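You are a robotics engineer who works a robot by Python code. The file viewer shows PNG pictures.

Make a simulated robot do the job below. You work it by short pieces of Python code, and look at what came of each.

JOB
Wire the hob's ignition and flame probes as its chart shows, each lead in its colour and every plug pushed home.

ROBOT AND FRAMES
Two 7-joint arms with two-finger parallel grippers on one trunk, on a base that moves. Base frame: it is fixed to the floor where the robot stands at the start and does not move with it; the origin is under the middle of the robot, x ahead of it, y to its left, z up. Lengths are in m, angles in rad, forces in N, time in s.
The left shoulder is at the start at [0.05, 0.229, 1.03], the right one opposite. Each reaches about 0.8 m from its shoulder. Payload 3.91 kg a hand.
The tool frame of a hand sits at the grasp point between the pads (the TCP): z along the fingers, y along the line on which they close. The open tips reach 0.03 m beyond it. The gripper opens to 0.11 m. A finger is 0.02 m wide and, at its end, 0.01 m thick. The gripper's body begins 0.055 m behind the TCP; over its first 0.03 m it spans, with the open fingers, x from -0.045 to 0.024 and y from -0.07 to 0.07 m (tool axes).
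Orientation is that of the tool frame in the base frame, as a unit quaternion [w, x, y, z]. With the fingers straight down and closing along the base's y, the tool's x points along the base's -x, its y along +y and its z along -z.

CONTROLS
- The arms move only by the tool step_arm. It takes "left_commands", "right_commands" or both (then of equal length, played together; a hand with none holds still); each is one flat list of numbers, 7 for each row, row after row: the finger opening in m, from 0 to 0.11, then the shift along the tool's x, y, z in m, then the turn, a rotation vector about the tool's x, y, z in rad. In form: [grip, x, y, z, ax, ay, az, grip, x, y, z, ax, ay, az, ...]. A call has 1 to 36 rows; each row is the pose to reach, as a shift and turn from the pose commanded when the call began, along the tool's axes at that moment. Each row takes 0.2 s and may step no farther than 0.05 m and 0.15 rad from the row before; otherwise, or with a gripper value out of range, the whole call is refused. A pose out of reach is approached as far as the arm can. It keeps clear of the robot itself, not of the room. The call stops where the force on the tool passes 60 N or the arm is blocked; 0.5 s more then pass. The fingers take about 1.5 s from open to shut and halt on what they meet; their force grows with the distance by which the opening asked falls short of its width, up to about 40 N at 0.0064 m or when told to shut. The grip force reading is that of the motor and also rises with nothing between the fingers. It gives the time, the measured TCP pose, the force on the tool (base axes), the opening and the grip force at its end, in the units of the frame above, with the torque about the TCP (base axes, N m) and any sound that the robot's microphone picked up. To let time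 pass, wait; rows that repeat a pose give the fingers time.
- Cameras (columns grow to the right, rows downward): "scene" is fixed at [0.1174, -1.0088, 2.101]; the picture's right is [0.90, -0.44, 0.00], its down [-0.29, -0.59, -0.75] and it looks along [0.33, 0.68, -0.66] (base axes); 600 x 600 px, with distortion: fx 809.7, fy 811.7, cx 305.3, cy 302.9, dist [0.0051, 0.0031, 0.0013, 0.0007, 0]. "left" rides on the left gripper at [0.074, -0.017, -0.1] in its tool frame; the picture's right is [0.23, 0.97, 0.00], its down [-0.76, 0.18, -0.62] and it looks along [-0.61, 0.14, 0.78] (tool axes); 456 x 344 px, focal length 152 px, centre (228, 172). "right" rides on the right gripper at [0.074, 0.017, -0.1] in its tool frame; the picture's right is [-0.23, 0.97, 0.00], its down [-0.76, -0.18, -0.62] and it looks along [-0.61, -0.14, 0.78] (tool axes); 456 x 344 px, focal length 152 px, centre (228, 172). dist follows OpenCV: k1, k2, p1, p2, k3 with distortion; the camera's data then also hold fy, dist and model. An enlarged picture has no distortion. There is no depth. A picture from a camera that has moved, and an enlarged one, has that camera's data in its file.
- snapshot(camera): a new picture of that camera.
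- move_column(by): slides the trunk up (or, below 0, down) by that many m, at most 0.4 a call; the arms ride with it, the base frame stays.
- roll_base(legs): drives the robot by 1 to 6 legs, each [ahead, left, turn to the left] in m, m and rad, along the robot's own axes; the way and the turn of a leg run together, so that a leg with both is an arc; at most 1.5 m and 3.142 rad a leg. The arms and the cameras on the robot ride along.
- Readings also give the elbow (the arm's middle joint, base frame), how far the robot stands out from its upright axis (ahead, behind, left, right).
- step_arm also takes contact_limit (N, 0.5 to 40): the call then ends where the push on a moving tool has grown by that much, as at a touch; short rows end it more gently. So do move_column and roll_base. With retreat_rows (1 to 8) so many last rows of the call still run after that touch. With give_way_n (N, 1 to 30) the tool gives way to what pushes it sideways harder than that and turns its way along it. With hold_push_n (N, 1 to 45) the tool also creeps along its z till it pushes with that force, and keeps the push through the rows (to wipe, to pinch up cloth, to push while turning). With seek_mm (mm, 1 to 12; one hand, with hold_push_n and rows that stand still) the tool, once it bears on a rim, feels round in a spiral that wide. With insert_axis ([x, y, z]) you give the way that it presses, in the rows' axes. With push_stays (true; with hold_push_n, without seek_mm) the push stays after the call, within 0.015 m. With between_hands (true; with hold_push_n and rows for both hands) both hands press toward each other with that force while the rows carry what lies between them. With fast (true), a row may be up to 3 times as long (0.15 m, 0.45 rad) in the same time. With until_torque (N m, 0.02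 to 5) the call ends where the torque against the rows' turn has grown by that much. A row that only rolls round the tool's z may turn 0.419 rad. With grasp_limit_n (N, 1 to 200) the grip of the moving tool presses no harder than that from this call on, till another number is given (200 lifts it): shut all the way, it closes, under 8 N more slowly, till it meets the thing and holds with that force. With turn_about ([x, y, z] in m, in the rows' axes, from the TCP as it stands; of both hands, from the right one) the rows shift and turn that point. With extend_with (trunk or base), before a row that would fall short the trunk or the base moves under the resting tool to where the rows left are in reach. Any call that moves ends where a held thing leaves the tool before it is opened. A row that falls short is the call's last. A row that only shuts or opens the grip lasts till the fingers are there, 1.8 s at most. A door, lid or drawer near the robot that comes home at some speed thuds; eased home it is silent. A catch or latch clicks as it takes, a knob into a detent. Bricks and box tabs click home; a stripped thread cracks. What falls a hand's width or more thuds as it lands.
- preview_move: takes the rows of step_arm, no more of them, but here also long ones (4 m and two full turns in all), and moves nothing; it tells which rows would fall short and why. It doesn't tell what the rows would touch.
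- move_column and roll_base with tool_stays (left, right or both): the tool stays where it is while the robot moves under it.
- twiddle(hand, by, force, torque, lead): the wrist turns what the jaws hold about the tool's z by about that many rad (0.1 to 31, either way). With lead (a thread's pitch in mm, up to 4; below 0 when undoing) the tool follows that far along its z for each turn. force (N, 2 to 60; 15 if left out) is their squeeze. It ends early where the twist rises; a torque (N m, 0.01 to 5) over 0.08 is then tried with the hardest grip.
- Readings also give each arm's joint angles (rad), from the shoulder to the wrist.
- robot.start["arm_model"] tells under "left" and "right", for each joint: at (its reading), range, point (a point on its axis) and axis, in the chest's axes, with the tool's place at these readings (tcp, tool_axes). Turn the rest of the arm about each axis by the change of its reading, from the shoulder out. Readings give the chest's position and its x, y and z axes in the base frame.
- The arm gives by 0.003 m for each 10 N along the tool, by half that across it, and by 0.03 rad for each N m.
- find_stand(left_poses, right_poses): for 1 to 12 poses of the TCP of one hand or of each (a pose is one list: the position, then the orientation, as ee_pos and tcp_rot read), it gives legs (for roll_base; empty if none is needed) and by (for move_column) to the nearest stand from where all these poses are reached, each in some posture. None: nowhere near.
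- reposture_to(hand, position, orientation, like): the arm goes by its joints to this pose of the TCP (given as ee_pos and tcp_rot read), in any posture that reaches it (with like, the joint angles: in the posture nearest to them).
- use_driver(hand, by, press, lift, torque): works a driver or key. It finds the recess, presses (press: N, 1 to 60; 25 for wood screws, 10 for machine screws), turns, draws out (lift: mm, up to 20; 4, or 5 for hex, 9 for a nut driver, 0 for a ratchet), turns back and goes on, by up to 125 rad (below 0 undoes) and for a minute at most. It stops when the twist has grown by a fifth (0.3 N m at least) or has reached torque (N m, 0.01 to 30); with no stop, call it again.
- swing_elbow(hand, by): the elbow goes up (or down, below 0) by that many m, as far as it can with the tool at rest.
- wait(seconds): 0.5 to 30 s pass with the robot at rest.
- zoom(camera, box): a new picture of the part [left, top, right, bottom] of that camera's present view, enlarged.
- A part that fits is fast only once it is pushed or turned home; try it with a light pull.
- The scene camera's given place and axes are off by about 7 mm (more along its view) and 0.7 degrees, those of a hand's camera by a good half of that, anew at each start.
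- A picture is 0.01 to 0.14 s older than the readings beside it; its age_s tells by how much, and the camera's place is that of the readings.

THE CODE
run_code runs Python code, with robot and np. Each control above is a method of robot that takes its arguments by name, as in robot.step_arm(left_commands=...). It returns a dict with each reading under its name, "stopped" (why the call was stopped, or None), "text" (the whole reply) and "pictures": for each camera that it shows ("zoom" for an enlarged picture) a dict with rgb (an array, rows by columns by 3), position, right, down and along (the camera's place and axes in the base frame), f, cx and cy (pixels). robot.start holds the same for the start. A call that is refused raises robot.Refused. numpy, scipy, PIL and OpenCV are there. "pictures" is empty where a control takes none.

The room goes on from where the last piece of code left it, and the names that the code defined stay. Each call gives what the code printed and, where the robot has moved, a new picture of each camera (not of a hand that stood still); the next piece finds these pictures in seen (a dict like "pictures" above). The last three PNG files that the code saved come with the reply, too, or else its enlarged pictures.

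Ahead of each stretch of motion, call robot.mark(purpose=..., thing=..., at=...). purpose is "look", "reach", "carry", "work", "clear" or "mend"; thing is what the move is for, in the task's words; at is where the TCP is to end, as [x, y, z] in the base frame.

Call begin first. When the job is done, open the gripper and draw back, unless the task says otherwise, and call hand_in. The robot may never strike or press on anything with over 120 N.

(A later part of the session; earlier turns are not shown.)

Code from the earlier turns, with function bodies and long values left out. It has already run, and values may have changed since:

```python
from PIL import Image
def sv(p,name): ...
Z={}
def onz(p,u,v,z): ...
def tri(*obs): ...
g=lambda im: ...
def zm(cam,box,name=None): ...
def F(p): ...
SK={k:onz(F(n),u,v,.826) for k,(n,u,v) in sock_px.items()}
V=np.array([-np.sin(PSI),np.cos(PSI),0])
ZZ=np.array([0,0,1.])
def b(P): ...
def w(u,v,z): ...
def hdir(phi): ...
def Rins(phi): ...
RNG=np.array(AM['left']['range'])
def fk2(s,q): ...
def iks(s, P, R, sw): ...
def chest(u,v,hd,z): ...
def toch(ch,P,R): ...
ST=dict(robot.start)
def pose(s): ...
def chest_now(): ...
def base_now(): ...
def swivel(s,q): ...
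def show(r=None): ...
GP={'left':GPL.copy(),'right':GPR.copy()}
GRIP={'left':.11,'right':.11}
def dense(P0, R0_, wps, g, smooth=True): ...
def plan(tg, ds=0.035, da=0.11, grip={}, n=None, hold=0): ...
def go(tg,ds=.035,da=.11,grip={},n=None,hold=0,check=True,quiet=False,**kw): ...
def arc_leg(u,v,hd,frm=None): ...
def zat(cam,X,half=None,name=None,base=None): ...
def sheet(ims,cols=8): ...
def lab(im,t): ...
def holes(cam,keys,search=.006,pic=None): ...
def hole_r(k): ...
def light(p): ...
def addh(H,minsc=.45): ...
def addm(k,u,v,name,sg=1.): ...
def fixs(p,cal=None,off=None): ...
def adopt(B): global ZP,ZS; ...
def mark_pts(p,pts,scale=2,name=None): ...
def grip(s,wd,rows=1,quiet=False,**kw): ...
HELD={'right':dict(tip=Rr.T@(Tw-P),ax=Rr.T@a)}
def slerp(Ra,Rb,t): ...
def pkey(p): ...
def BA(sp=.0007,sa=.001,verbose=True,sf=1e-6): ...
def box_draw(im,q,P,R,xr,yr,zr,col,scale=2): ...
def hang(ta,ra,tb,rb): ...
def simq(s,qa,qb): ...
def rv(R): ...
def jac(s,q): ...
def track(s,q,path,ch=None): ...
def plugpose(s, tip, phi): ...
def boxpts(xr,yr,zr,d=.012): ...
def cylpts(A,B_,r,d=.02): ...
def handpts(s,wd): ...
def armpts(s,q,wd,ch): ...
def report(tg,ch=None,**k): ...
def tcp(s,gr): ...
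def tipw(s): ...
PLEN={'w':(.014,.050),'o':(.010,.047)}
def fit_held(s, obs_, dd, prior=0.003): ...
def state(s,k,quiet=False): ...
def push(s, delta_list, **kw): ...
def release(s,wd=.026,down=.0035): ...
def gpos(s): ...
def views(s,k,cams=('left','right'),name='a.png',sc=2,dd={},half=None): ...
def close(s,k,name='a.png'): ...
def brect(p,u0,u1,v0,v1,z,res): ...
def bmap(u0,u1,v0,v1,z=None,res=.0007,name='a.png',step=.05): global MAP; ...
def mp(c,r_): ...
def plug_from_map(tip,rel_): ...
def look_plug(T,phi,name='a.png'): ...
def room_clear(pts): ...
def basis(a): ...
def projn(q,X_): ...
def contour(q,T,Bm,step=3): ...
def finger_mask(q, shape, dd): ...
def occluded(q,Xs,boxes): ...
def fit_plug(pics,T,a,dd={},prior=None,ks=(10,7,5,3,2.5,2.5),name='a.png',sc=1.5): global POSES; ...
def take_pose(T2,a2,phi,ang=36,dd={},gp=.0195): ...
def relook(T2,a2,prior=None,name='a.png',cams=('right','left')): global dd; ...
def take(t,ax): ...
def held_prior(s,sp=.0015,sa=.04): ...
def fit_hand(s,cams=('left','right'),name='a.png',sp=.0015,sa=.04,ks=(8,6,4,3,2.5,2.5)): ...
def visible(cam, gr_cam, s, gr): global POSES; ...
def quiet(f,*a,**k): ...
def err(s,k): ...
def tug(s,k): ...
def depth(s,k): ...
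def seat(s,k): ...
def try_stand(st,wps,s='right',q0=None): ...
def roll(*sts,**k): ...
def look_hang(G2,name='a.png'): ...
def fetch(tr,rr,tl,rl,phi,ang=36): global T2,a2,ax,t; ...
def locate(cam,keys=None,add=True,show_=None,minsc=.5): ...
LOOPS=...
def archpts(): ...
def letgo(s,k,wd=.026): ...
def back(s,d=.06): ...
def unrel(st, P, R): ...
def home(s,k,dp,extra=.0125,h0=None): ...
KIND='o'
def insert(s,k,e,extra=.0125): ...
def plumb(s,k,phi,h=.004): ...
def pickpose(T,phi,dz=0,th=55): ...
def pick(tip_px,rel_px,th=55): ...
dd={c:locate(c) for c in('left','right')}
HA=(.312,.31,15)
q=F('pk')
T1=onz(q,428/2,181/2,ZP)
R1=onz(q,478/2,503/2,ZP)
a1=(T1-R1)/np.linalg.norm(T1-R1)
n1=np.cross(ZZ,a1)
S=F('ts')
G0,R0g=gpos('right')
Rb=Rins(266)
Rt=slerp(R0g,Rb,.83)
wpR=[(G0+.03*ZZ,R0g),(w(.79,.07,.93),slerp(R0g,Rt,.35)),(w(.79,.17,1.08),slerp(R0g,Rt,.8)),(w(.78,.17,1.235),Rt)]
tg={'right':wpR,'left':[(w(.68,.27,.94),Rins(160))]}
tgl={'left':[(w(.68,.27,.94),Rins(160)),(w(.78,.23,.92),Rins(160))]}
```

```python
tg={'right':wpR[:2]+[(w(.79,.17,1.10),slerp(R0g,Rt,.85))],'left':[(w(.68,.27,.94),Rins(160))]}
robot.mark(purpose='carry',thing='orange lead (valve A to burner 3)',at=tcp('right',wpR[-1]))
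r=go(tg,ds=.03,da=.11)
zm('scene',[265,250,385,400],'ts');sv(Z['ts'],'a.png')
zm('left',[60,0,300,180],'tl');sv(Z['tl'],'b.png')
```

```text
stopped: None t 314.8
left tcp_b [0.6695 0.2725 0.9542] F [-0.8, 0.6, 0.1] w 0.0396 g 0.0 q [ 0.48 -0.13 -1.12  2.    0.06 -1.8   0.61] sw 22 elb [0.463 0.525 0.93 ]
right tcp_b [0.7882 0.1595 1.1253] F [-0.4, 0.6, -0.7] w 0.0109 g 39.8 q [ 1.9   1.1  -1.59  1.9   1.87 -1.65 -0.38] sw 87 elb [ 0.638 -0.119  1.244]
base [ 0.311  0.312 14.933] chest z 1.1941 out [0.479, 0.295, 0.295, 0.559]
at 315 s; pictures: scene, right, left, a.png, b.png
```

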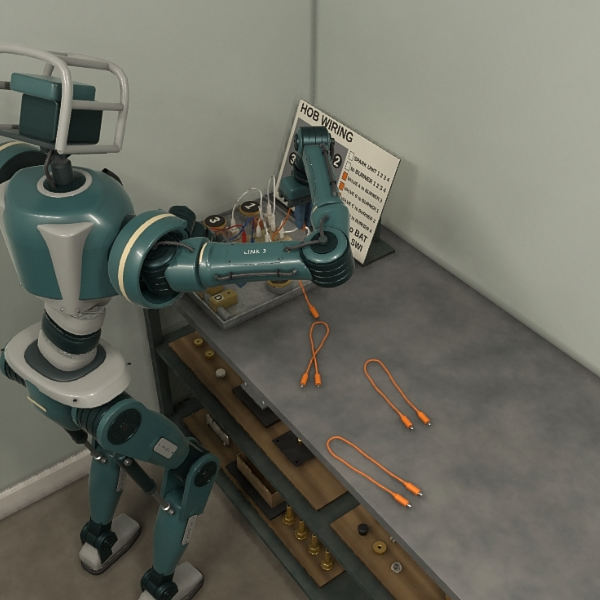

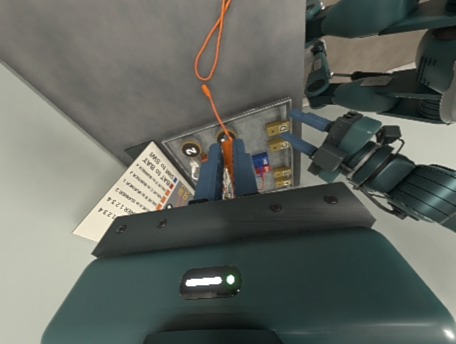

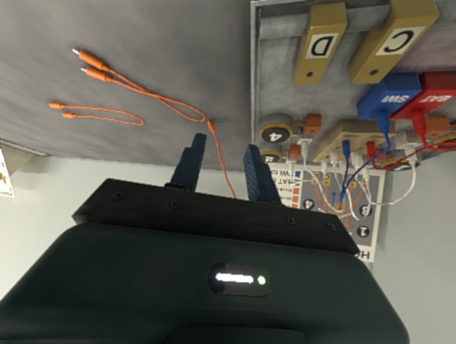

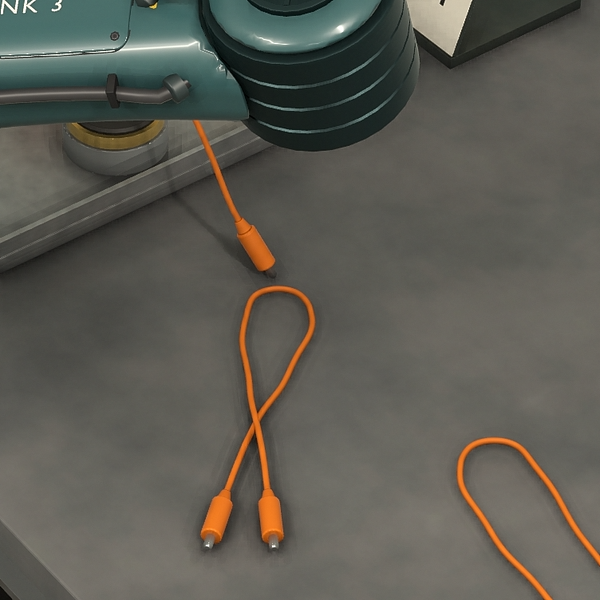

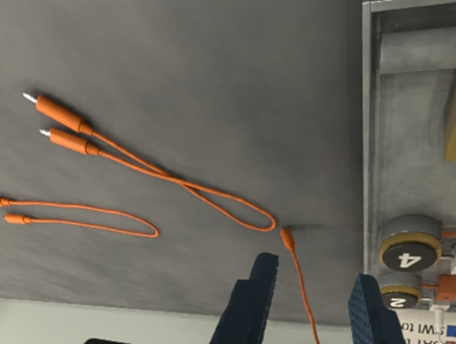

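```python
tg={'right':[(w(.775,.17,1.215),slerp(R0g,Rt,.95))]}
report(tg,ds=.025)
r=go(tg,ds=.025,quiet=True);print(r['stopped'])
```

```text
every row is in reach
right rows 7 {'wall': 0.534, 'chart': 9.0, 'bench': 0.321, 'hob': 9.0, 'plugs': 0.331, 'arch': 0.287} q end [ 2.07  1.08 -1.46  1.77  2.07 -1.8  -0.37] sw 79 margin 0.21
arm-arm [0.154, 0.161, 0.161, 0.161, 0.161, 0.161, 0.161]
None
at 317 s; pictures: scene, right
```

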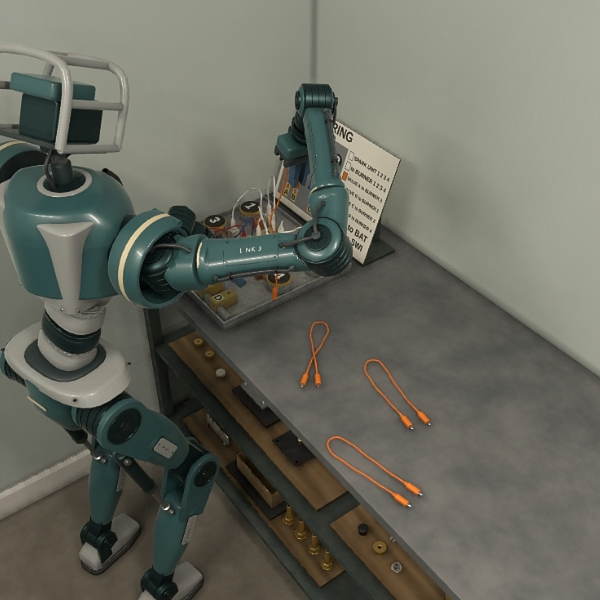

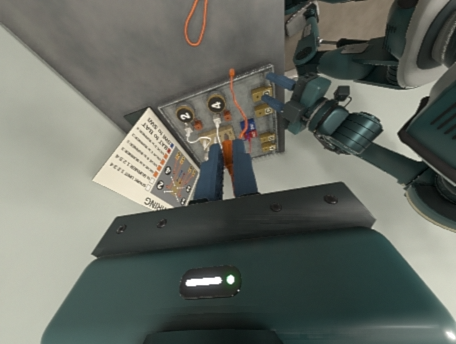

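```python
look_hang(w(.785,.225,.90))
```

```text
at 320 s; pictures: a.png
```

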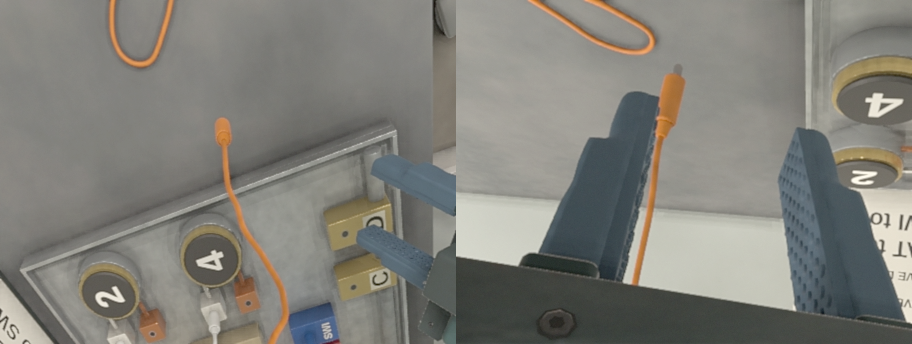

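```python
X=tri((F('dr'),223,130),(F('dl'),672-456,100));print(b(X[0]),X[1])
ims=[]
for i in range(3):
    pr=zat('right',X[0],half=35,name='dr');pl=zat('left',X[0],half=50,name='dl');ims.append(np.hstack([g(p['rgb']) for p in(pr,pl)]))
Image.fromarray(np.vstack(ims)).save('a.png')
```

```text
[0.7823 0.2117 0.8587] [0.00019623788151522105, 0.00019623788151511314]
at 320 s; pictures: a.png
```

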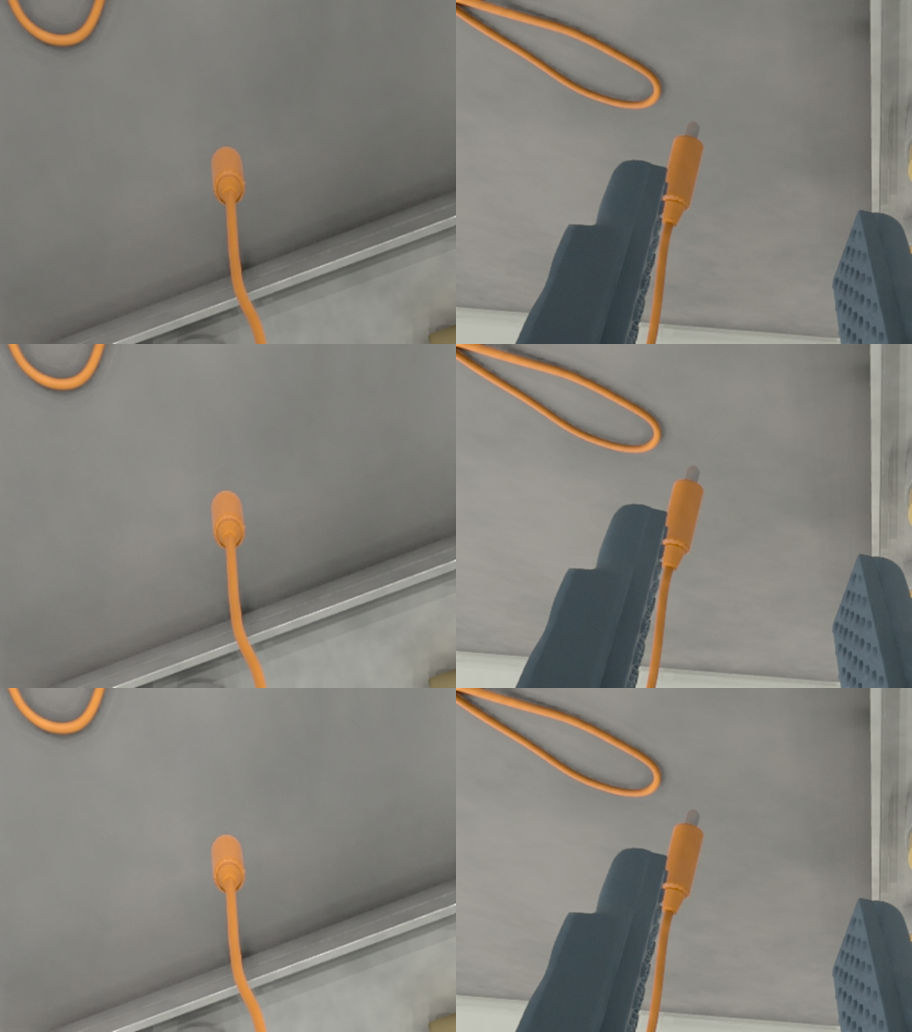

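```python
T2,a2=hang((F('dr'),225,148),(F('dr'),230,193),(F('dl'),694-456,122),(F('dl'),670-456,223))
T2,a2,t,ax=relook(T2,a2,name='b.png');print(b(T2),b(a2))
G2,RL=take_pose(T2,a2,160,36,dd)
report({'left':[(G2+.03*hdir(160),RL),(G2,RL)]},ds=.02)
```

```text
tip [0.7824 0.2116 0.8355] [0.0003 0.0003] relief [0.7819 0.2103 0.8816] [0.0003 0.0003] L 0.0462 axis [ 0.0096  0.0267 -0.9996]
left located by [('C', 0.3), ('D', 1.4), ('o3', 3.7), ('o4', 0.5)] shift mm [0.92 0.35 2.16]
right located by [('A', 2.0), ('B', 1.5), ('C', 0.2), ('D', 1.1), ('o2', 1.3), ('o4', 0.6)] shift mm [-1.31 -0.09  0.41]
plug tip [0.7814 0.2132 0.8398] axis [ 0.013  0.066 -0.998] inliers 100/112 sd [0.37 0.25 0.26] [0.6 0.9]
in left hand: tip [-36.8 -17.9 168.6] angle 35.7 ay 0.065 grip pt [-53.7 -19.8 145.1]
[0.7814 0.2132 0.8398] [ 0.0126  0.0657 -0.9978]
every row is in reach
left rows 9 {'wall': 0.128, 'chart': 0.336, 'bench': 0.07, 'hob': 0.073, 'plugs': 0.157, 'arch': 0.156} q end [ 0.6  -0.31 -1.13  1.38  0.03 -1.42  0.58] sw 25 margin 0.09
arm-arm [0.16, 0.162, 0.166, 0.171, 0.175, 0.172, 0.166, 0.158, 0.154]
at 320 s; pictures: scene, b.png
```

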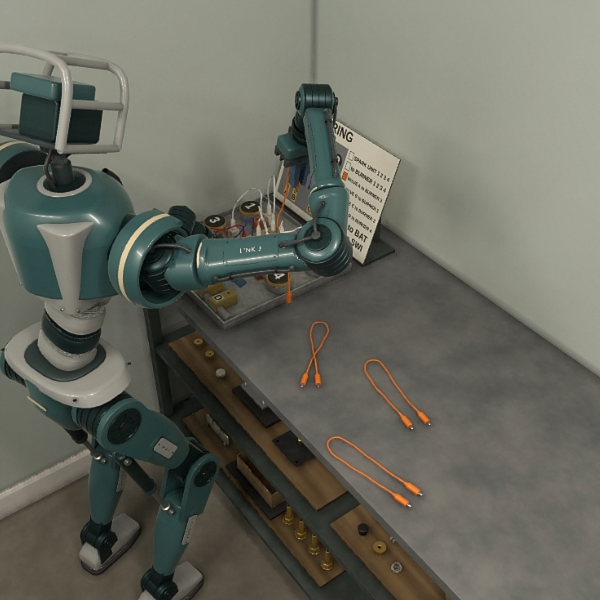

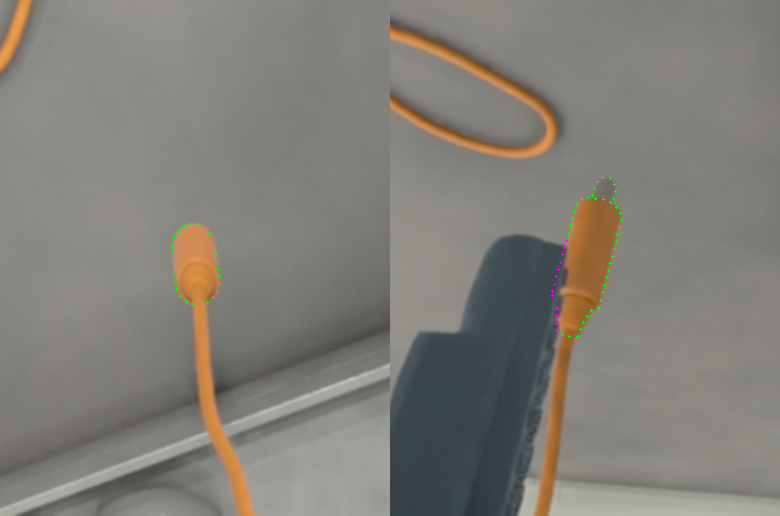

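```python
def fetch2(phi,ang=36,ds=.022):
    global T2,a2,t,ax
    G2,RL=take_pose(T2,a2,phi,ang,dd);robot.mark(purpose='reach',thing='hanging plug',at=tcp('left',(G2,RL)))
    d0=(gpos('left')[0]-G2)@hdir(phi);tg={'left':([(G2+.03*hdir(phi),RL)] if d0>.035 else [])+[(G2,RL)]}
    r=go(tg,ds=ds,quiet=True);T2,a2,t,ax=relook(T2,a2);gp=t-ax*(PLEN[KIND][0]+.0195)
    if abs(gp[0])<.004 and abs(gp[2]-.02)<.003 and abs(gp[1])<.006 and 31<np.degrees(np.arctan2(ax[0],ax[2]))<42: take(t,ax);return True
    print('NOT CLOSED');return False
fetch2(160)
```

```text
left located by [('o2', 0.5), ('o4', 0.5)] shift mm [ 0.08 -0.07 -0.92]
right located by [('A', 1.8), ('B', 1.4), ('C', 0.5), ('o2', 1.1), ('o4', 0.7)] shift mm [-1.32 -0.01  0.46]
plug tip [0.7834 0.2113 0.8386] axis [ 0.033  0.044 -0.998] inliers 117/211 sd [0.36 0.13 0.15] [0.4 0.7]
in left hand: tip [15.9 -1.1 44.3] angle 34.2 ay -0.011 grip pt [-0.4 -0.8 20.3]
width 0.0108 40.1
at 324 s; pictures: scene, left, a.png
```

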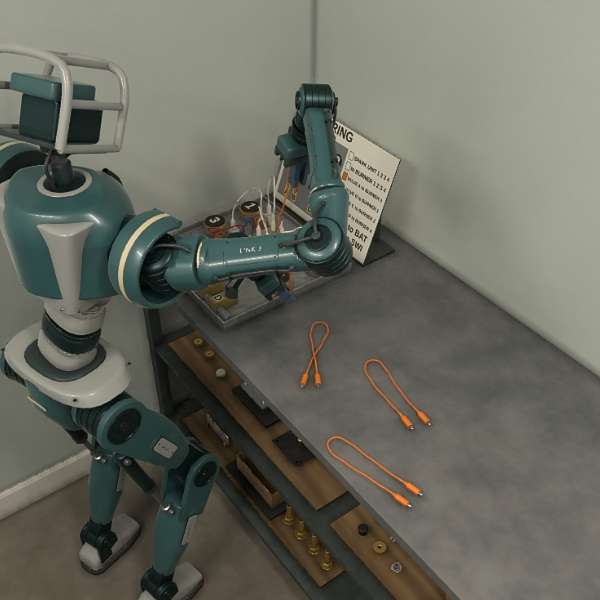

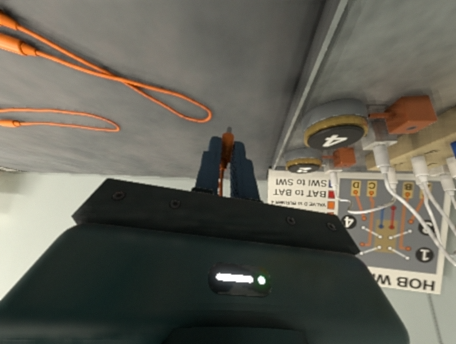

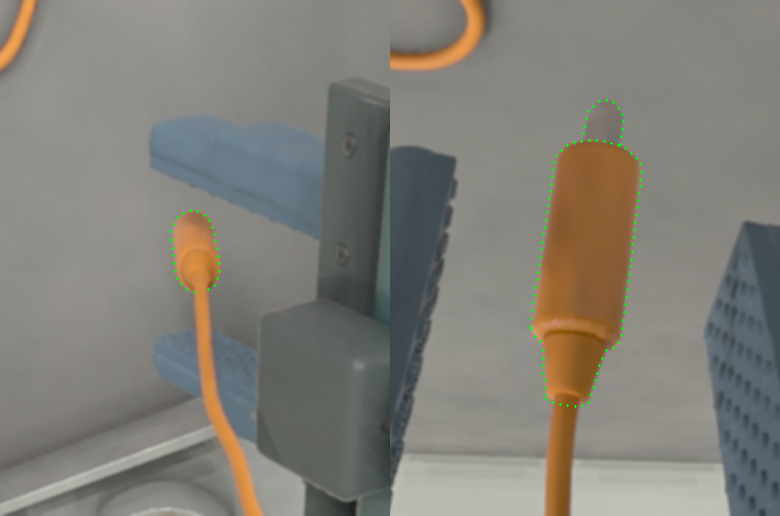

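```python
print({k:b(v).round(3)[:2].tolist() for k,v in SK.items()})
print([b(np.array(L)).round(3) if False else [b(x).round(3).tolist() for x in L] for L in LOOPS])
zm('right',[180,85,300,175],'hr');sv(Z['hr'],'a.png')
zm('left',[340,110,456,230],'hl');sv(Z['hl'],'b.png')
```

```text
{'A': [0.697, 0.621], 'B': [0.697, 0.556], 'C': [0.697, 0.416], 'D': [0.697, 0.351], 'bat': [0.759, 0.507], 'swi': [0.759, 0.465], 'o3': [0.815, 0.578], 'w3': [0.857, 0.578], 'o1': [0.935, 0.578], 'w1': [0.977, 0.578], 's1': [0.941, 0.507], 's2': [0.941, 0.465], 's3': [0.893, 0.507], 's4': [0.893, 0.465], 'sbat': [0.846, 0.507], 'sswi': [0.846, 0.465], 'o2': [0.935, 0.394], 'w4': [0.857, 0.394], 'w2': [0.977, 0.394], 'o4': [0.815, 0.394]}
[[[0.941, 0.465, 0.861], [0.941, 0.465, 0.88], [0.888, 0.403, 0.901], [0.922, 0.384, 0.9], [0.977, 0.394, 0.883], [0.977, 0.394, 0.861]], [[0.759, 0.507, 0.861], [0.759, 0.517, 0.885], [0.79, 0.59, 0.885], [0.83, 0.57, 0.885], [0.846, 0.517, 0.885], [0.846, 0.507, 0.861]]]
at 324 s; pictures: a.png, b.png
```

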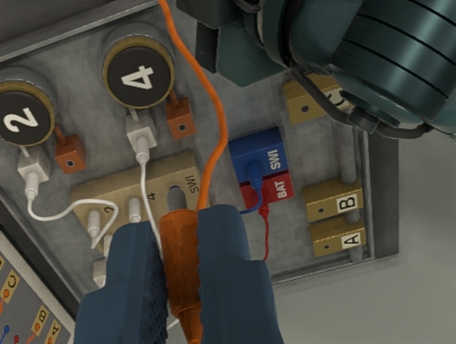

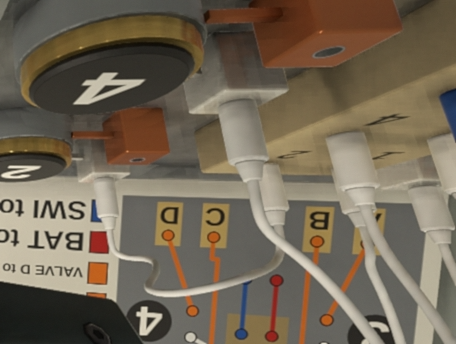

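```python
LOOPS.append([w(.759,.465,.861),w(.765,.47,.89),w(.81,.51,.925),w(.84,.48,.895),w(.846,.465,.861)])
for phL in (180,190):
  L_=plugpose('left',SK['A']+.007*ZZ,phL)
  for Rw in [(w(.79,.52,1.05),Rins(235))]:
    tg={'left':[(w(.74,.26,.93),Rins(165)),(w(.68,.45,.94),Rins(175)),(L_[0]+.045*ZZ-.02*V,L_[1]),L_],'right':[(w(.76,.35,1.16),Rins(252)),Rw]}
    print('---',phL);report(tg,ds=.04);print(visible('right',Rw,'left',L_))
```

```text
--- 180
every row is in reach
left rows 14 {'wall': -0.068, 'chart': 0.333, 'bench': 0.066, 'hob': 0.021, 'plugs': 0.08, 'arch': 0.067} q end [ 0.14  0.6  -0.4   2.14  0.43 -1.39  0.38] sw 41 margin 0.10
right rows 14 {'wall': 0.197, 'chart': 0.334, 'bench': 0.256, 'hob': 0.211, 'plugs': 0.175, 'arch': 0.111} q end [ 1.79  0.28 -1.73  1.71  1.31 -1.01  0.87] sw 103 margin 0.26
arm-arm [0.142, 0.126, 0.109, 0.112, 0.118, 0.126, 0.124, 0.126, 0.127, 0.127, 0.129, 0.133, 0.137, 0.137]
span [0.33, 0.31, 0.27, 0.26, 0.25, 0.24, 0.23, 0.22, 0.22, 0.22, 0.22, 0.22, 0.23, 0.23]
[0 0 0 0 0 1 1]
--- 190
every row is in reach
left rows 14 {'wall': -0.052, 'chart': 0.333, 'bench': 0.066, 'hob': 0.021, 'plugs': 0.079, 'arch': 0.066} q end [ 0.15  0.54 -0.44  2.15  0.28 -1.47  0.55] sw 37 margin 0.10
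right rows 14 {'wall': 0.197, 'chart': 0.334, 'bench': 0.256, 'hob': 0.211, 'plugs': 0.175, 'arch': 0.111} q end [ 1.79  0.28 -1.73  1.71  1.31 -1.01  0.87] sw 103 margin 0.26
arm-arm [0.142, 0.126, 0.109, 0.112, 0.118, 0.125, 0.123, 0.125, 0.125, 0.125, 0.125, 0.123, 0.125, 0.127]
span [0.33, 0.31, 0.27, 0.26, 0.25, 0.24, 0.23, 0.22, 0.22, 0.22, 0.22, 0.22, 0.23, 0.23]
[0 0 0 0 0 1 1]
at 324 s; pictures: scene
```

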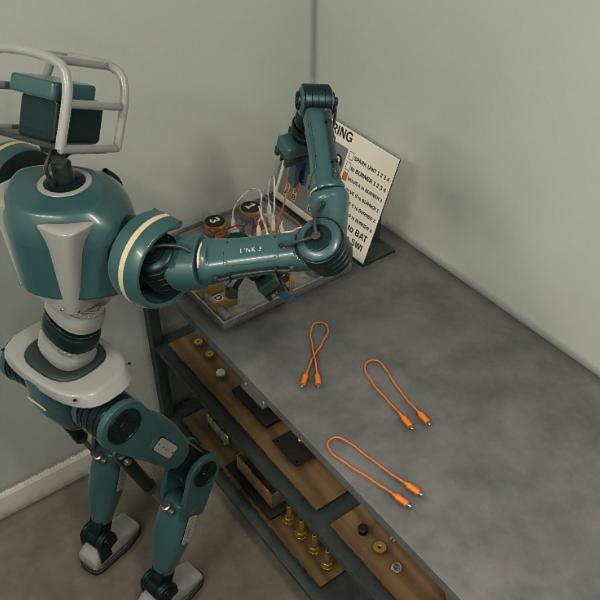

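```python
cz=chest_now()[0][2]
def scan(s,gr,st,sws=(-10,0,10,20,30,40),wd=.012,cz=cz):
    ch=chest(*st,cz);Pc,Rc=toch(ch,gr[0]-gr[1]@GP[s],gr[1]);o=[]
    for sw in sws:
        qs=iks(s,Pc,Rc,np.radians(sw))
        if not qs: o.append('%d: -'%sw);continue
        q=min(qs,key=lambda q:np.abs(q-np.array(ST[s+'_joint angles'])).sum());rc=room_clear(armpts(s,q,wd,ch))
        o.append('%d: wall %.3f m %.2f'%(sw,rc['wall'],np.minimum(q-RNG[:,0],RNG[:,1]-q).min()))
    print(st,' | '.join(o))
for phL in(180,195):
    L_=plugpose('left',SK['A']+.007*ZZ,phL);print(phL)
    for st in (HA,(.312,.27,14),(.312,.23,13),(.312,.19,12)): scan('left',L_,st)
print(RNG)
```

```text
180
(0.312, 0.31, 15) -10: wall 0.053 m 0.25 | 0: wall 0.053 m 0.38 | 10: wall 0.053 m 0.38 | 20: wall 0.023 m 0.38 | 30: wall -0.023 m 0.38 | 40: wall -0.065 m 0.38
(0.312, 0.27, 14) -10: wall 0.052 m 0.26 | 0: wall 0.053 m 0.41 | 10: wall 0.053 m 0.41 | 20: wall 0.053 m 0.41 | 30: wall 0.015 m 0.41 | 40: wall -0.026 m 0.41
(0.312, 0.23, 13) -10: wall 0.051 m 0.29 | 0: wall 0.053 m 0.39 | 10: wall 0.053 m 0.44 | 20: wall 0.053 m 0.46 | 30: wall 0.050 m 0.46 | 40: wall 0.012 m 0.46
(0.312, 0.19, 12) -10: wall 0.050 m 0.33 | 0: wall 0.052 m 0.38 | 10: wall 0.053 m 0.43 | 20: wall 0.053 m 0.50 | 30: wall 0.053 m 0.53 | 40: wall 0.048 m 0.53
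195
(0.312, 0.31, 15) -10: wall 0.061 m 0.25 | 0: wall 0.061 m 0.37 | 10: wall 0.061 m 0.37 | 20: wall 0.025 m 0.37 | 30: wall -0.022 m 0.37 | 40: wall -0.063 m 0.37
(0.312, 0.27, 14) -10: wall 0.061 m 0.25 | 0: wall 0.061 m 0.39 | 10: wall 0.061 m 0.39 | 20: wall 0.061 m 0.39 | 30: wall 0.016 m 0.39 | 40: wall -0.025 m 0.39
(0.312, 0.23, 13) -10: wall 0.061 m 0.27 | 0: wall 0.061 m 0.41 | 10: wall 0.061 m 0.42 | 20: wall 0.061 m 0.42 | 30: wall 0.053 m 0.42 | 40: wall 0.013 m 0.42
(0.312, 0.19, 12) -10: wall 0.061 m 0.30 | 0: wall 0.061 m 0.44 | 10: wall 0.061 m 0.47 | 20: wall 0.061 m 0.48 | 30: wall 0.061 m 0.48 | 40: wall 0.051 m 0.48
[[-1.1519  2.9671]
 [-0.4014  2.5656]
 [-2.5656  2.5656]
 [ 0.0349  2.5133]
 [-2.8623  2.8623]
 [-2.0071  2.0071]
 [-3.002   3.002 ]]
at 324 s; pictures: none, as the robot has not moved
```

```python
L_=plugpose('left',SK['A']+.007*ZZ,185)
tg={'left':[(w(.74,.26,.93),Rins(165)),(w(.68,.45,.935),Rins(177))],'right':[(w(.765,.37,1.15),Rins(250))]}
report(tg,ds=.04)
robot.mark(purpose='carry',thing='orange lead (valve A to burner 3)',at=tcp('left',L_))
r=go(tg,ds=.04)
r=robot.swing_elbow(hand='left',by=-.05);show(r);print(r['text'][:300])
Rw=(w(.79,.52,1.05),Rins(235))
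tg={'left':[(L_[0]+.05*ZZ-.02*V,L_[1]),L_],'right':[Rw]};report(tg,ds=.03)
```

```text
every row is in reach
left rows 9 {'wall': 0.023, 'chart': 0.336, 'bench': 0.083, 'hob': 0.091, 'plugs': 0.091, 'arch': 0.08} q end [ 0.37  0.23 -0.8   2.3   0.13 -1.85  0.61] sw 25 margin 0.10
right rows 9 {'wall': 0.35, 'chart': 9.0, 'bench': 0.356, 'hob': 0.311, 'plugs': 0.288, 'arch': 0.208} q end [ 1.92  0.81 -1.54  2.02  1.73 -1.13  0.31] sw 93 margin 0.25
arm-arm [0.143, 0.128, 0.114, 0.119, 0.128, 0.138, 0.139, 0.141, 0.142]
span [0.33, 0.31, 0.27, 0.26, 0.26, 0.25, 0.25, 0.25, 0.24]
stopped: None t 326.2
left tcp_b [0.6703 0.4521 0.9512] F [-0.1, -0.4, -0.6] w 0.0108 g 39.9 q [ 0.37  0.23 -0.79  2.3   0.13 -1.84  0.61] sw 25 elb [0.406 0.631 0.917]
right tcp_b [0.7567 0.3525 1.1653] F [0.1, 1.0, -0.6] w 0.0109 g 40.3 q [ 1.92  0.81 -1.54  2.02  1.73 -1.13  0.31] sw 93 elb [ 0.682 -0.045  1.272]
base [ 0.311  0.312 14.933] chest z 1.1942 out [0.479, 0.295, 0.357, 0.498]
stopped: None t 327.1
left tcp_b [0.6703 0.4521 0.9507] F [0.5, -0.1, 0.2] w 0.0108 g 40.2 q [ 0.28  0.14 -0.72  2.3   0.03 -1.85  0.47] sw 17 elb [0.386 0.6   0.9  ]
right tcp_b [0.7564 0.3515 1.1657] F [-0.8, 0.1, 0.0] w 0.0109 g 39.9 q [ 1.92  0.81 -1.54  2.03  1.74 -1.13  0.31] sw 93 elb [ 0.682 -0.045  1.272]
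base [ 0.311  0.312 14.933] chest z 1.1927 out [0.478, 0.295, 0.33, 0.498]
time: 327.1
left_ee_pos: [0.5732, 0.5702, 0.9507]
left_tcp_rot: [0.303, -0.066, 0.95, 0.022]
left_contact_force: [0.5, -0.1, 0.2]
left_ft_torque: [0.02, 0.02, 0.01]
left_gripper_width: 0.0108
left_grip_force: 40.2
left_joint angles: [0.279, 0.138, -0.717, 2.299, 0.03, -1.852, 0.468]
left_elbow: [0.2
every row is in reach
left rows 9 {'wall': -0.014, 'chart': 0.355, 'bench': 0.066, 'hob': 0.021, 'plugs': 0.079, 'arch': 0.065} q end [ 0.09  0.42 -0.29  2.14  0.3  -1.49  0.31] sw 29 margin 0.16
right rows 9 {'wall': 0.197, 'chart': 0.334, 'bench': 0.256, 'hob': 0.211, 'plugs': 0.175, 'arch': 0.111} q end [ 1.78  0.27 -1.72  1.7   1.31 -1.01  0.86] sw 102 margin 0.50
arm-arm [0.142, 0.14, 0.138, 0.136, 0.133, 0.13, 0.129, 0.127, 0.127]
span [0.24, 0.24, 0.23, 0.23, 0.22, 0.22, 0.23, 0.23, 0.23]
at 327 s; pictures: scene, right, left
```

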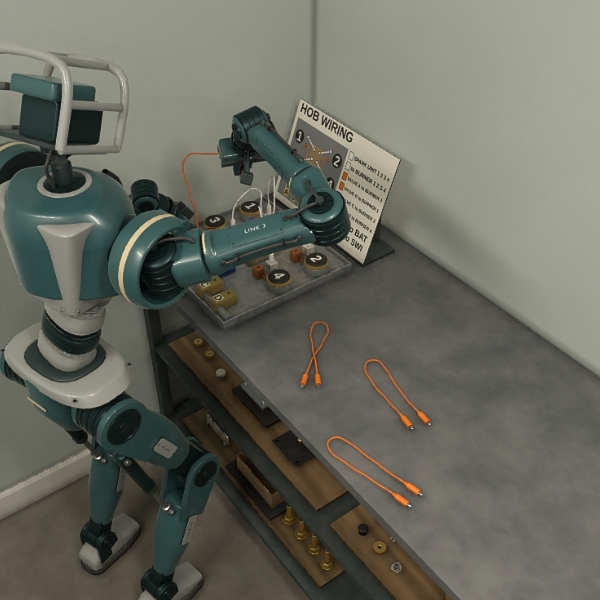

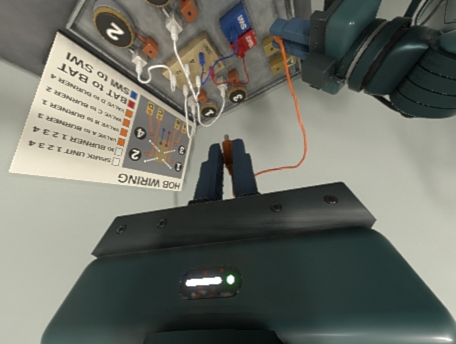

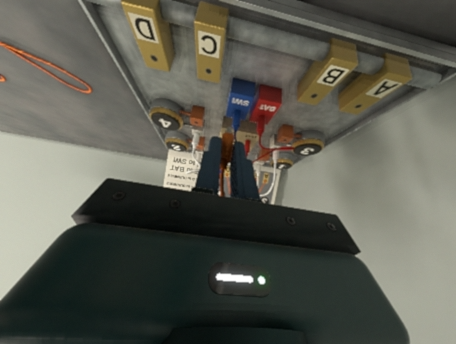

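```python
print(r['text'][-400:])
cz=chest_now()[0][2]
def sim(st,tg,**k):
    # tools stay while the base goes to st, then tg
    cmd,path=plan(tg,**k);st0=np.array(base_now());ch=chest(*st,cz)
    for s in('left','right'):
        q=np.array(ST[s+'_joint angles'])
        for f in np.linspace(.2,1,5): q=track(s,q,[pose(s)],chest(*(st0+(np.array(st)-st0)*f),cz))[-1]
        Q=track(s,q,path[s],ch);rc=[room_clear(armpts(s,q_,.012,ch)) for q_ in Q]
        print(st,s,{k_:round(float(min(r_[k_] for r_ in rc)),3) for k_ in rc[0]},'sw %.0f'%swivel(s,Q[-1]),'margin %.2f'%np.minimum(Q-RNG[:,0],RNG[:,1]-Q).min(),Q[-1].round(2))
for st in ((.312,.25,13),(.312,.22,13),(.312,.19,12),(.312,.25,5)): sim(st,tg,ds=.03)
for phL in(145,160,175):
    Lo=plugpose('left',SK['o1']+.007*ZZ,phL);print('o1',phL)
    for st in (HA,(.312,.25,13),(.312,.22,13),(.312,.19,12)): scan('left',Lo,st,sws=(0,10,20,30,40,50))
```

```text
ght_grip_force: 39.9
right_joint angles: [1.916, 0.806, -1.536, 2.026, 1.735, -1.133, 0.312]
right_elbow: [0.6786, 0.0843, 1.2725]
trunk travel left (down, up): [-0.414, 0.089]
robot x, y, heading: [0.2468, 0.365, 0.45]
stands out: [0.478, 0.295, 0.33, 0.498]
chest position: [0.2483, 0.3612, 1.1927]
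chest axes: [[0.899, 0.438, -0.0001], [-0.438, 0.899, -0.0001], [0.0, 0.0002, 1.0]]
stops so far: 1
(0.312, 0.25, 13) left {'wall': 0.019, 'chart': 0.355, 'bench': 0.066, 'hob': 0.021, 'plugs': 0.078, 'arch': 0.065} sw 33 margin 0.14 [ 0.02  0.5  -0.09  2.1   0.44 -1.43  0.19]
(0.312, 0.25, 13) right {'wall': 0.196, 'chart': 0.334, 'bench': 0.256, 'hob': 0.211, 'plugs': 0.175, 'arch': 0.111} sw 105 margin 0.43 [ 1.78  0.03 -1.73  1.44  1.37 -0.98  0.8 ]
(0.312, 0.22, 13) left {'wall': 0.038, 'chart': 0.355, 'bench': 0.066, 'hob': 0.021, 'plugs': 0.078, 'arch': 0.065} sw 35 margin 0.14 [ 0.02  0.53 -0.01  2.05  0.51 -1.41  0.12]
(0.312, 0.22, 13) right {'wall': 0.196, 'chart': 0.334, 'bench': 0.256, 'hob': 0.211, 'plugs': 0.175, 'arch': 0.111} sw 105 margin 0.33 [ 1.78 -0.07 -1.73  1.31  1.41 -0.98  0.76]
(0.312, 0.19, 12) left {'wall': 0.055, 'chart': 0.355, 'bench': 0.066, 'hob': 0.021, 'plugs': 0.078, 'arch': 0.065} sw 36 margin 0.14 [-0.    0.56  0.08  2.01  0.58 -1.38  0.06]
(0.312, 0.19, 12) right {'wall': 0.196, 'chart': 0.334, 'bench': 0.256, 'hob': 0.211, 'plugs': 0.175, 'arch': 0.111} sw 105 margin 0.20 [ 1.76 -0.2  -1.73  1.13  1.45 -0.97  0.69]
(0.312, 0.25, 5) left {'wall': 0.007, 'chart': 0.355, 'bench': 0.066, 'hob': 0.021, 'plugs': 0.078, 'arch': 0.065} sw 38 margin 0.03 [-0.18  0.55  0.12  2.2   0.48 -1.4   0.23]
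(0.312, 0.25, 5) right {'wall': 0.196, 'chart': 0.334, 'bench': 0.256, 'hob': 0.211, 'plugs': 0.175, 'arch': 0.111} sw 105 margin 0.25 [ 1.78 -0.15 -1.72  1.28  1.46 -0.94  0.67]
o1 145
(0.312, 0.31, 15) 0: wall 0.028 m 0.35 | 10: wall 0.029 m 0.42 | 20: wall 0.030 m 0.49 | 30: wall 0.010 m 0.55 | 40: wall -0.008 m 0.61 | 50: wall -0.023 m 0.66
(0.312, 0.25, 13) 0: wall 0.027 m 0.46 | 10: wall 0.028 m 0.52 | 20: wall 0.028 m 0.59 | 30: wall 0.029 m 0.65 | 40: wall 0.030 m 0.71 | 50: wall 0.017 m 0.76
(0.312, 0.22, 13) 0: wall 0.027 m 0.50 | 10: wall 0.027 m 0.56 | 20: wall 0.027 m 0.62 | 30: wall 0.028 m 0.68 | 40: wall 0.028 m 0.68 | 50: wall 0.029 m 0.68
(0.312, 0.19, 12) 0: wall 0.026 m 0.56 | 10: wall 0.027 m 0.60 | 20: wall 0.027 m 0.60 | 30: wall 0.027 m 0.60 | 40: wall 0.027 m 0.60 | 50: wall 0.027 m 0.60
o1 160
(0.312, 0.31, 15) 0: wall 0.059 m 0.32 | 10: wall 0.061 m 0.40 | 20: wall 0.039 m 0.48 | 30: wall 0.014 m 0.55 | 40: wall -0.008 m 0.62 | 50: wall -0.025 m 0.68
(0.312, 0.25, 13) 0: wall 0.057 m 0.42 | 10: wall 0.059 m 0.50 | 20: wall 0.060 m 0.58 | 30: wall 0.049 m 0.66 | 40: wall 0.028 m 0.73 | 50: wall 0.012 m 0.79
(0.312, 0.22, 13) 0: wall 0.056 m 0.46 | 10: wall 0.058 m 0.54 | 20: wall 0.059 m 0.61 | 30: wall 0.060 m 0.69 | 40: wall 0.051 m 0.75 | 50: wall 0.035 m 0.81
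(0.312, 0.19, 12) 0: wall 0.055 m 0.52 | 10: wall 0.057 m 0.59 | 20: wall 0.058 m 0.66 | 30: wall 0.059 m 0.73 | 40: wall 0.060 m 0.80 | 50: wall 0.057 m 0.84
o1 175
(0.312, 0.31, 15) 0: wall 0.088 m 0.28 | 10: wall 0.079 m 0.37 | 20: wall 0.049 m 0.45 | 30: wall 0.022 m 0.53 | 40: wall -0.002 m 0.60 | 50: wall -0.019 m 0.66
(0.312, 0.25, 13) 0: wall 0.088 m 0.38 | 10: wall 0.088 m 0.47 | 20: wall 0.083 m 0.56 | 30: wall 0.056 m 0.64 | 40: wall 0.033 m 0.72 | 50: wall 0.015 m 0.78
(0.312, 0.22, 13) 0: wall 0.088 m 0.42 | 10: wall 0.088 m 0.51 | 20: wall 0.088 m 0.59 | 30: wall 0.077 m 0.67 | 40: wall 0.055 m 0.74 | 50: wall 0.037 m 0.81
(0.312, 0.19, 12) 0: wall 0.088 m 0.48 | 10: wall 0.088 m 0.56 | 20: wall 0.088 m 0.64 | 30: wall 0.088 m 0.72 | 40: wall 0.076 m 0.79 | 50: wall 0.058 m 0.86
at 327 s; pictures: none, as the robot has not moved
```

```python
HB=(.312,.21,13)
for k,phs in(('o3',(205,220,235)),('B',(210,225,240))):
  for ph_ in phs:
    Rr_=plugpose('right',SK[k]+.007*ZZ,ph_);ch=chest(*HB,cz)
    Q=try_stand(HB,[Rr_],q0=[1.78,-.1,-1.73,1.27,1.42,-.98,.74]);print('   ',k,ph_,{k_:round(float(v_),3) for k_,v_ in room_clear(armpts('right',Q[-1],.012,ch)).items()})
print(arc_leg(*HB,frm=base_now()))
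```

```text
(0.312, 0.21, 13) err 0.011 margin -0.34 q [ 1.24 -0.71 -2.09  0.22  1.28 -0.87  1.02] sw 106
    o3 205 {'wall': 0.125, 'chart': 0.249, 'bench': 0.059, 'hob': 0.013, 'plugs': 0.034, 'arch': 0.001}
(0.312, 0.21, 13) err 0.000 margin -0.17 q [ 1.28 -0.58 -1.96  0.4   1.25 -0.77  0.77] sw 100
    o3 220 {'wall': 0.13, 'chart': 0.243, 'bench': 0.058, 'hob': 0.012, 'plugs': 0.022, 'arch': 0.004}
(0.312, 0.21, 13) err 0.000 margin -0.06 q [ 1.29 -0.47 -1.89  0.51  1.37 -0.69  0.42] sw 97
    o3 235 {'wall': 0.139, 'chart': 0.241, 'bench': 0.058, 'hob': 0.012, 'plugs': 0.019, 'arch': 0.004}
(0.312, 0.21, 13) err 0.000 margin -0.11 q [ 1.43 -0.52 -2.07  1.04  1.01 -1.05  1.59] sw 109
    B 210 {'wall': 0.142, 'chart': 0.355, 'bench': 0.058, 'hob': 0.012, 'plugs': 0.055, 'arch': 0.06}
(0.312, 0.21, 13) err 0.000 margin -0.00 q [ 1.45 -0.4  -2.04  1.16  0.97 -0.91  1.38] sw 107
    B 225 {'wall': 0.158, 'chart': 0.353, 'bench': 0.058, 'hob': 0.012, 'plugs': 0.053, 'arch': 0.056}
(0.312, 0.21, 13) err 0.000 margin 0.09 q [ 1.44 -0.31 -2.01  1.21  1.01 -0.76  1.07] sw 105
    B 240 {'wall': 0.162, 'chart': 0.351, 'bench': 0.058, 'hob': 0.012, 'plugs': 0.049, 'arch': 0.052}
[-0.023745497150660027, -0.09922491680113474, -0.03373897339935244]
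at 327 s; pictures: none, as the robot has not moved
```

```python
cmd,path=plan(tg,ds=.03);st0=np.array(base_now())
def simq2(st,cz=cz):
    ch=chest(*st,cz);o={}
    for s in('left','right'):
        q=np.array(ST[s+'_joint angles'])
        for f in np.linspace(.2,1,5): q=track(s,q,[pose(s)],chest(*(st0+(np.array(st)-st0)*f),cz))[-1]
        o[s]=track(s,q,path[s],ch)
    return o,ch
def mar(Q): return np.minimum(Q-RNG[:,0],RNG[:,1]-Q).min()
def trk(s,q0,wps,ch):
    P,R=fk2(s,q0)[:2];Ps,Qs=dense(ch[0]+ch[1]@P,ch[1]@R,wps,GP[s]);pa=list(zip(Ps[::8],Qs[::8]))+[(Ps[-1],Qs[-1])];return track(s,q0,pa,ch)
for v0 in(.23,.26,.29):
  for hd in(15,22,29,36):
    st=(.312,v0,hd);o,ch=simq2(st);qL=o['left'][-1]
    txt='%s L wall %.3f sw %.0f m %.2f q2 %.2f |'%(st,min(room_clear(armpts('left',q_,.012,ch))['wall'] for q_ in o['left']),swivel('left',qL),mar(o['left']),o['left'][:,1].min())
    for k,ph_ in(('o3',225),('o3',240),('B',230)):
        Q=trk('right',o['right'][-1],[plugpose('right',SK[k]-.01*ZZ,ph_)],ch);txt+=' %s/%d m %.2f q4 %.2f'%(k,ph_,mar(Q),Q[-1][3])
    print(txt)
```

```text
(0.312, 0.23, 15) L wall 0.034 sw 33 m 0.17 q2 0.32 | o3/225 m 0.05 q4 0.74 o3/240 m 0.12 q4 0.76 B/230 m 0.14 q4 1.31
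(0.312, 0.23, 22) L wall 0.046 sw 30 m 0.25 q2 0.24 | o3/225 m 0.25 q4 0.97 o3/240 m 0.32 q4 0.98 B/230 m 0.29 q4 1.43
(0.312, 0.23, 29) L wall 0.055 sw 27 m 0.28 q2 0.15 | o3/225 m 0.43 q4 1.15 o3/240 m 0.51 q4 1.17 B/230 m 0.44 q4 1.55
(0.312, 0.23, 36) L wall 0.055 sw 25 m 0.31 q2 0.06 | o3/225 m 0.62 q4 1.31 o3/240 m 0.66 q4 1.33 B/230 m 0.60 q4 1.66
(0.312, 0.26, 15) L wall 0.016 sw 32 m 0.17 q2 0.26 | o3/225 m 0.18 q4 0.96 o3/240 m 0.25 q4 0.97 B/230 m 0.24 q4 1.45
(0.312, 0.26, 22) L wall 0.028 sw 28 m 0.23 q2 0.18 | o3/225 m 0.36 q4 1.14 o3/240 m 0.43 q4 1.15 B/230 m 0.39 q4 1.56
(0.312, 0.26, 29) L wall 0.041 sw 26 m 0.26 q2 0.10 | o3/225 m 0.54 q4 1.30 o3/240 m 0.61 q4 1.31 B/230 m 0.54 q4 1.67
(0.312, 0.26, 36) L wall 0.055 sw 24 m 0.29 q2 0.01 | o3/225 m 0.61 q4 1.45 o3/240 m 0.61 q4 1.46 B/230 m 0.58 q4 1.78
(0.312, 0.29, 15) L wall -0.003 sw 30 m 0.17 q2 0.20 | o3/225 m 0.29 q4 1.13 o3/240 m 0.36 q4 1.13 B/230 m 0.34 q4 1.58
(0.312, 0.29, 22) L wall 0.010 sw 27 m 0.20 q2 0.12 | o3/225 m 0.47 q4 1.29 o3/240 m 0.54 q4 1.29 B/230 m 0.49 q4 1.68
(0.312, 0.29, 29) L wall 0.024 sw 24 m 0.24 q2 0.04 | o3/225 m 0.63 q4 1.43 o3/240 m 0.63 q4 1.44 B/230 m 0.59 q4 1.79
(0.312, 0.29, 36) L wall 0.037 sw 23 m 0.28 q2 -0.04 | o3/225 m 0.51 q4 1.57 o3/240 m 0.51 q4 1.57 B/230 m 0.48 q4 1.89
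at 327 s; pictures: none, as the robot has not moved
```

```python
bmap(.58,1.03,-.45,.30)
```

```text
at 327 s; pictures: a.png
```

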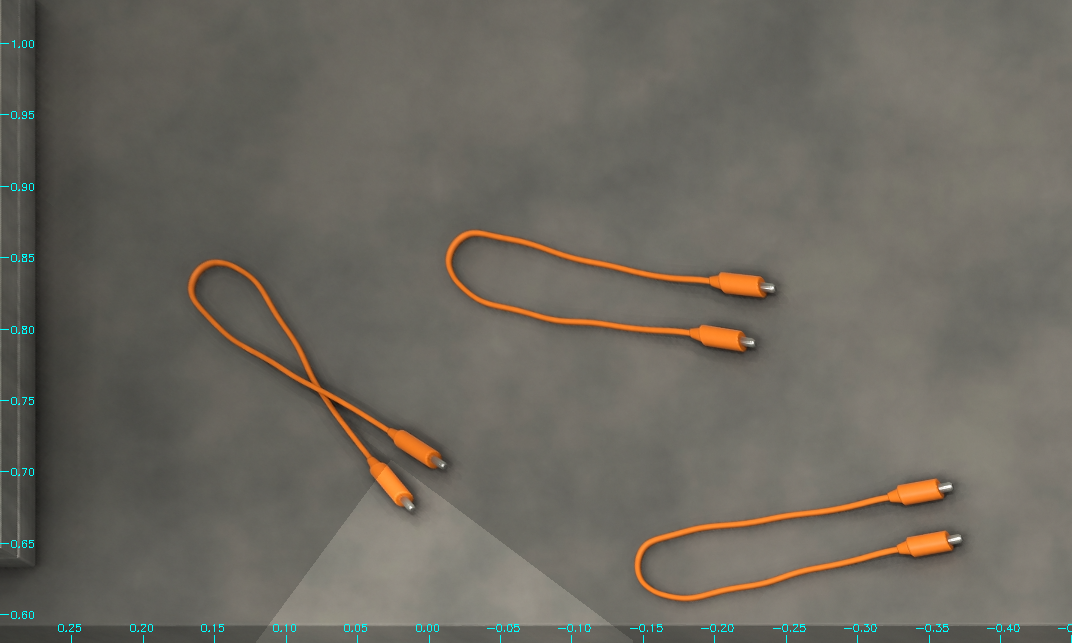

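```python
PK={'Y':plug_from_map((446,466),(390,431)),'O3':plug_from_map((756,343),(691,332)),'O3b':plug_from_map((775,289),(710,280)),'O4':plug_from_map((953,487),(890,496))}
def bestq(s,gr,st,cz=cz,sws=range(40,171,10)):
    ch=chest(*st,cz);Pc,Rc=toch(ch,gr[0]-gr[1]@GP[s],gr[1]);o=[]
    for sw in sws:
        for q in iks(s,Pc,Rc,np.radians(sw)):
            if q[5]<0 and q[0]>0: o.append((round(float(mar(q)),2),sw,round(float(q[5]),2)))
    return max(o) if o else None
for st in ((.305,.22,28),(.305,.22,20),(.312,.25,22),(.312,.31,15),(.312,.17,12),(.312,.17,0),(.312,.25,0),(.312,.1,0)):
    print(st,{k:bestq('right',pickpose(*v),st) for k,v in PK.items()})
```

```text
tip [ 0.7038 -0.0122  0.7874] L 0.0462 phi 238.0
tip [ 0.7899 -0.2292  0.7874] L 0.0461 phi 260.4
tip [ 0.8277 -0.2425  0.7874] L 0.0459 phi 262.1
tip [ 0.6891 -0.3671  0.7874] L 0.0445 phi 278.1
(0.305, 0.22, 28) {'Y': (0.3, 120, -1.71), 'O3': (0.35, 120, -1.66), 'O3b': (0.4, 120, -1.61), 'O4': (0.27, 150, -1.27)}
(0.305, 0.22, 20) {'Y': (0.27, 120, -1.74), 'O3': (0.35, 120, -1.66), 'O3b': (0.4, 120, -1.6), 'O4': None}
(0.312, 0.25, 22) {'Y': (0.28, 120, -1.73), 'O3': (0.37, 120, -1.63), 'O3b': (0.43, 120, -1.58), 'O4': (0.74, 150, -1.22)}
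(0.312, 0.31, 15) {'Y': (0.25, 120, -1.75), 'O3': (0.46, 120, -1.55), 'O3b': (0.53, 120, -1.48), 'O4': (0.14, 140, -1.13)}
(0.312, 0.17, 12) {'Y': (0.23, 120, -1.78), 'O3': (0.31, 120, -1.69), 'O3b': (0.36, 120, -1.65), 'O4': (0.42, 120, -1.59)}
(0.312, 0.17, 0) {'Y': (0.16, 120, -1.85), 'O3': (0.34, 120, -1.67), 'O3b': (0.4, 120, -1.61), 'O4': (0.41, 120, -1.57)}
(0.312, 0.25, 0) {'Y': (0.2, 120, -1.81), 'O3': (0.41, 120, -1.59), 'O3b': (0.47, 120, -1.52), 'O4': (0.6, 120, -1.4)}
(0.312, 0.1, 0) {'Y': (0.08, 120, -1.92), 'O3': (0.29, 120, -1.72), 'O3b': (0.34, 120, -1.67), 'O4': (0.3, 120, -1.67)}
at 327 s; pictures: none, as the robot has not moved
```

```python
HB=(.305,.22,27)
r=roll(HB);show(r)
tg={'left':[(w(.675,.56,.92),Rins(183)),(L_[0]+.03*ZZ,L_[1]),L_],'right':[Rw]};report(tg,ds=.03)
for Rw_ in [(w(.79,.52,1.05),Rins(235)),(w(.79,.52,1.02),Rins(250)),(w(.77,.50,1.0),Rins(240)),(w(.77,.53,1.03),Rins(260)),(w(.75,.52,1.0),Rins(260))]: print(b(Rw_[0]),visible('right',Rw_,'left',L_))
```

```text
rolled None None [ 0.307  0.217 27.252]
stopped: None t 328.8
left tcp_b [0.6266 0.4305 0.9499] F [-0.4, 0.4, -0.1] w 0.0108 g 39.6 q [ 0.28  0.14 -0.72  2.3   0.03 -1.85  0.47] sw 17 elb [0.322 0.517 0.899]
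right tcp_b [0.7317 0.3508 1.1664] F [-1.0, -0.3, 0.2] w 0.0109 g 40.3 q [ 1.92  0.81 -1.54  2.03  1.74 -1.13  0.31] sw 93 elb [ 0.746 -0.053  1.272]
base [ 0.307  0.217 27.252] chest z 1.1926 out [0.478, 0.295, 0.33, 0.499]
every row is in reach
left rows 10 {'wall': 0.055, 'chart': 0.355, 'bench': 0.066, 'hob': 0.021, 'plugs': 0.093, 'arch': 0.078} q end [ 0.34  0.37 -0.33  1.83  0.47 -1.41  0.05] sw 28 margin 0.17
right rows 10 {'wall': 0.197, 'chart': 0.334, 'bench': 0.256, 'hob': 0.211, 'plugs': 0.175, 'arch': 0.111} q end [ 1.78  0.26 -1.75  1.57  1.29 -1.05  0.95] sw 103 margin 0.50
arm-arm [0.139, 0.137, 0.135, 0.134, 0.133, 0.133, 0.132, 0.128, 0.125, 0.123]
span [0.24, 0.24, 0.23, 0.23, 0.22, 0.22, 0.22, 0.23, 0.23, 0.23]
[0.79 0.52 1.05] [0 0 0 0 0 1 1]
[0.79 0.52 1.02] [1 0 0 0 0 1 1]
[0.77 0.5  1.  ] [1 0 0 0 0 0 1]
[0.77 0.53 1.03] [1 0 0 0 0 1 1]
[0.75 0.52 1.  ] [1 0 0 0 0 1 1]
at 329 s; pictures: scene, right, left
```

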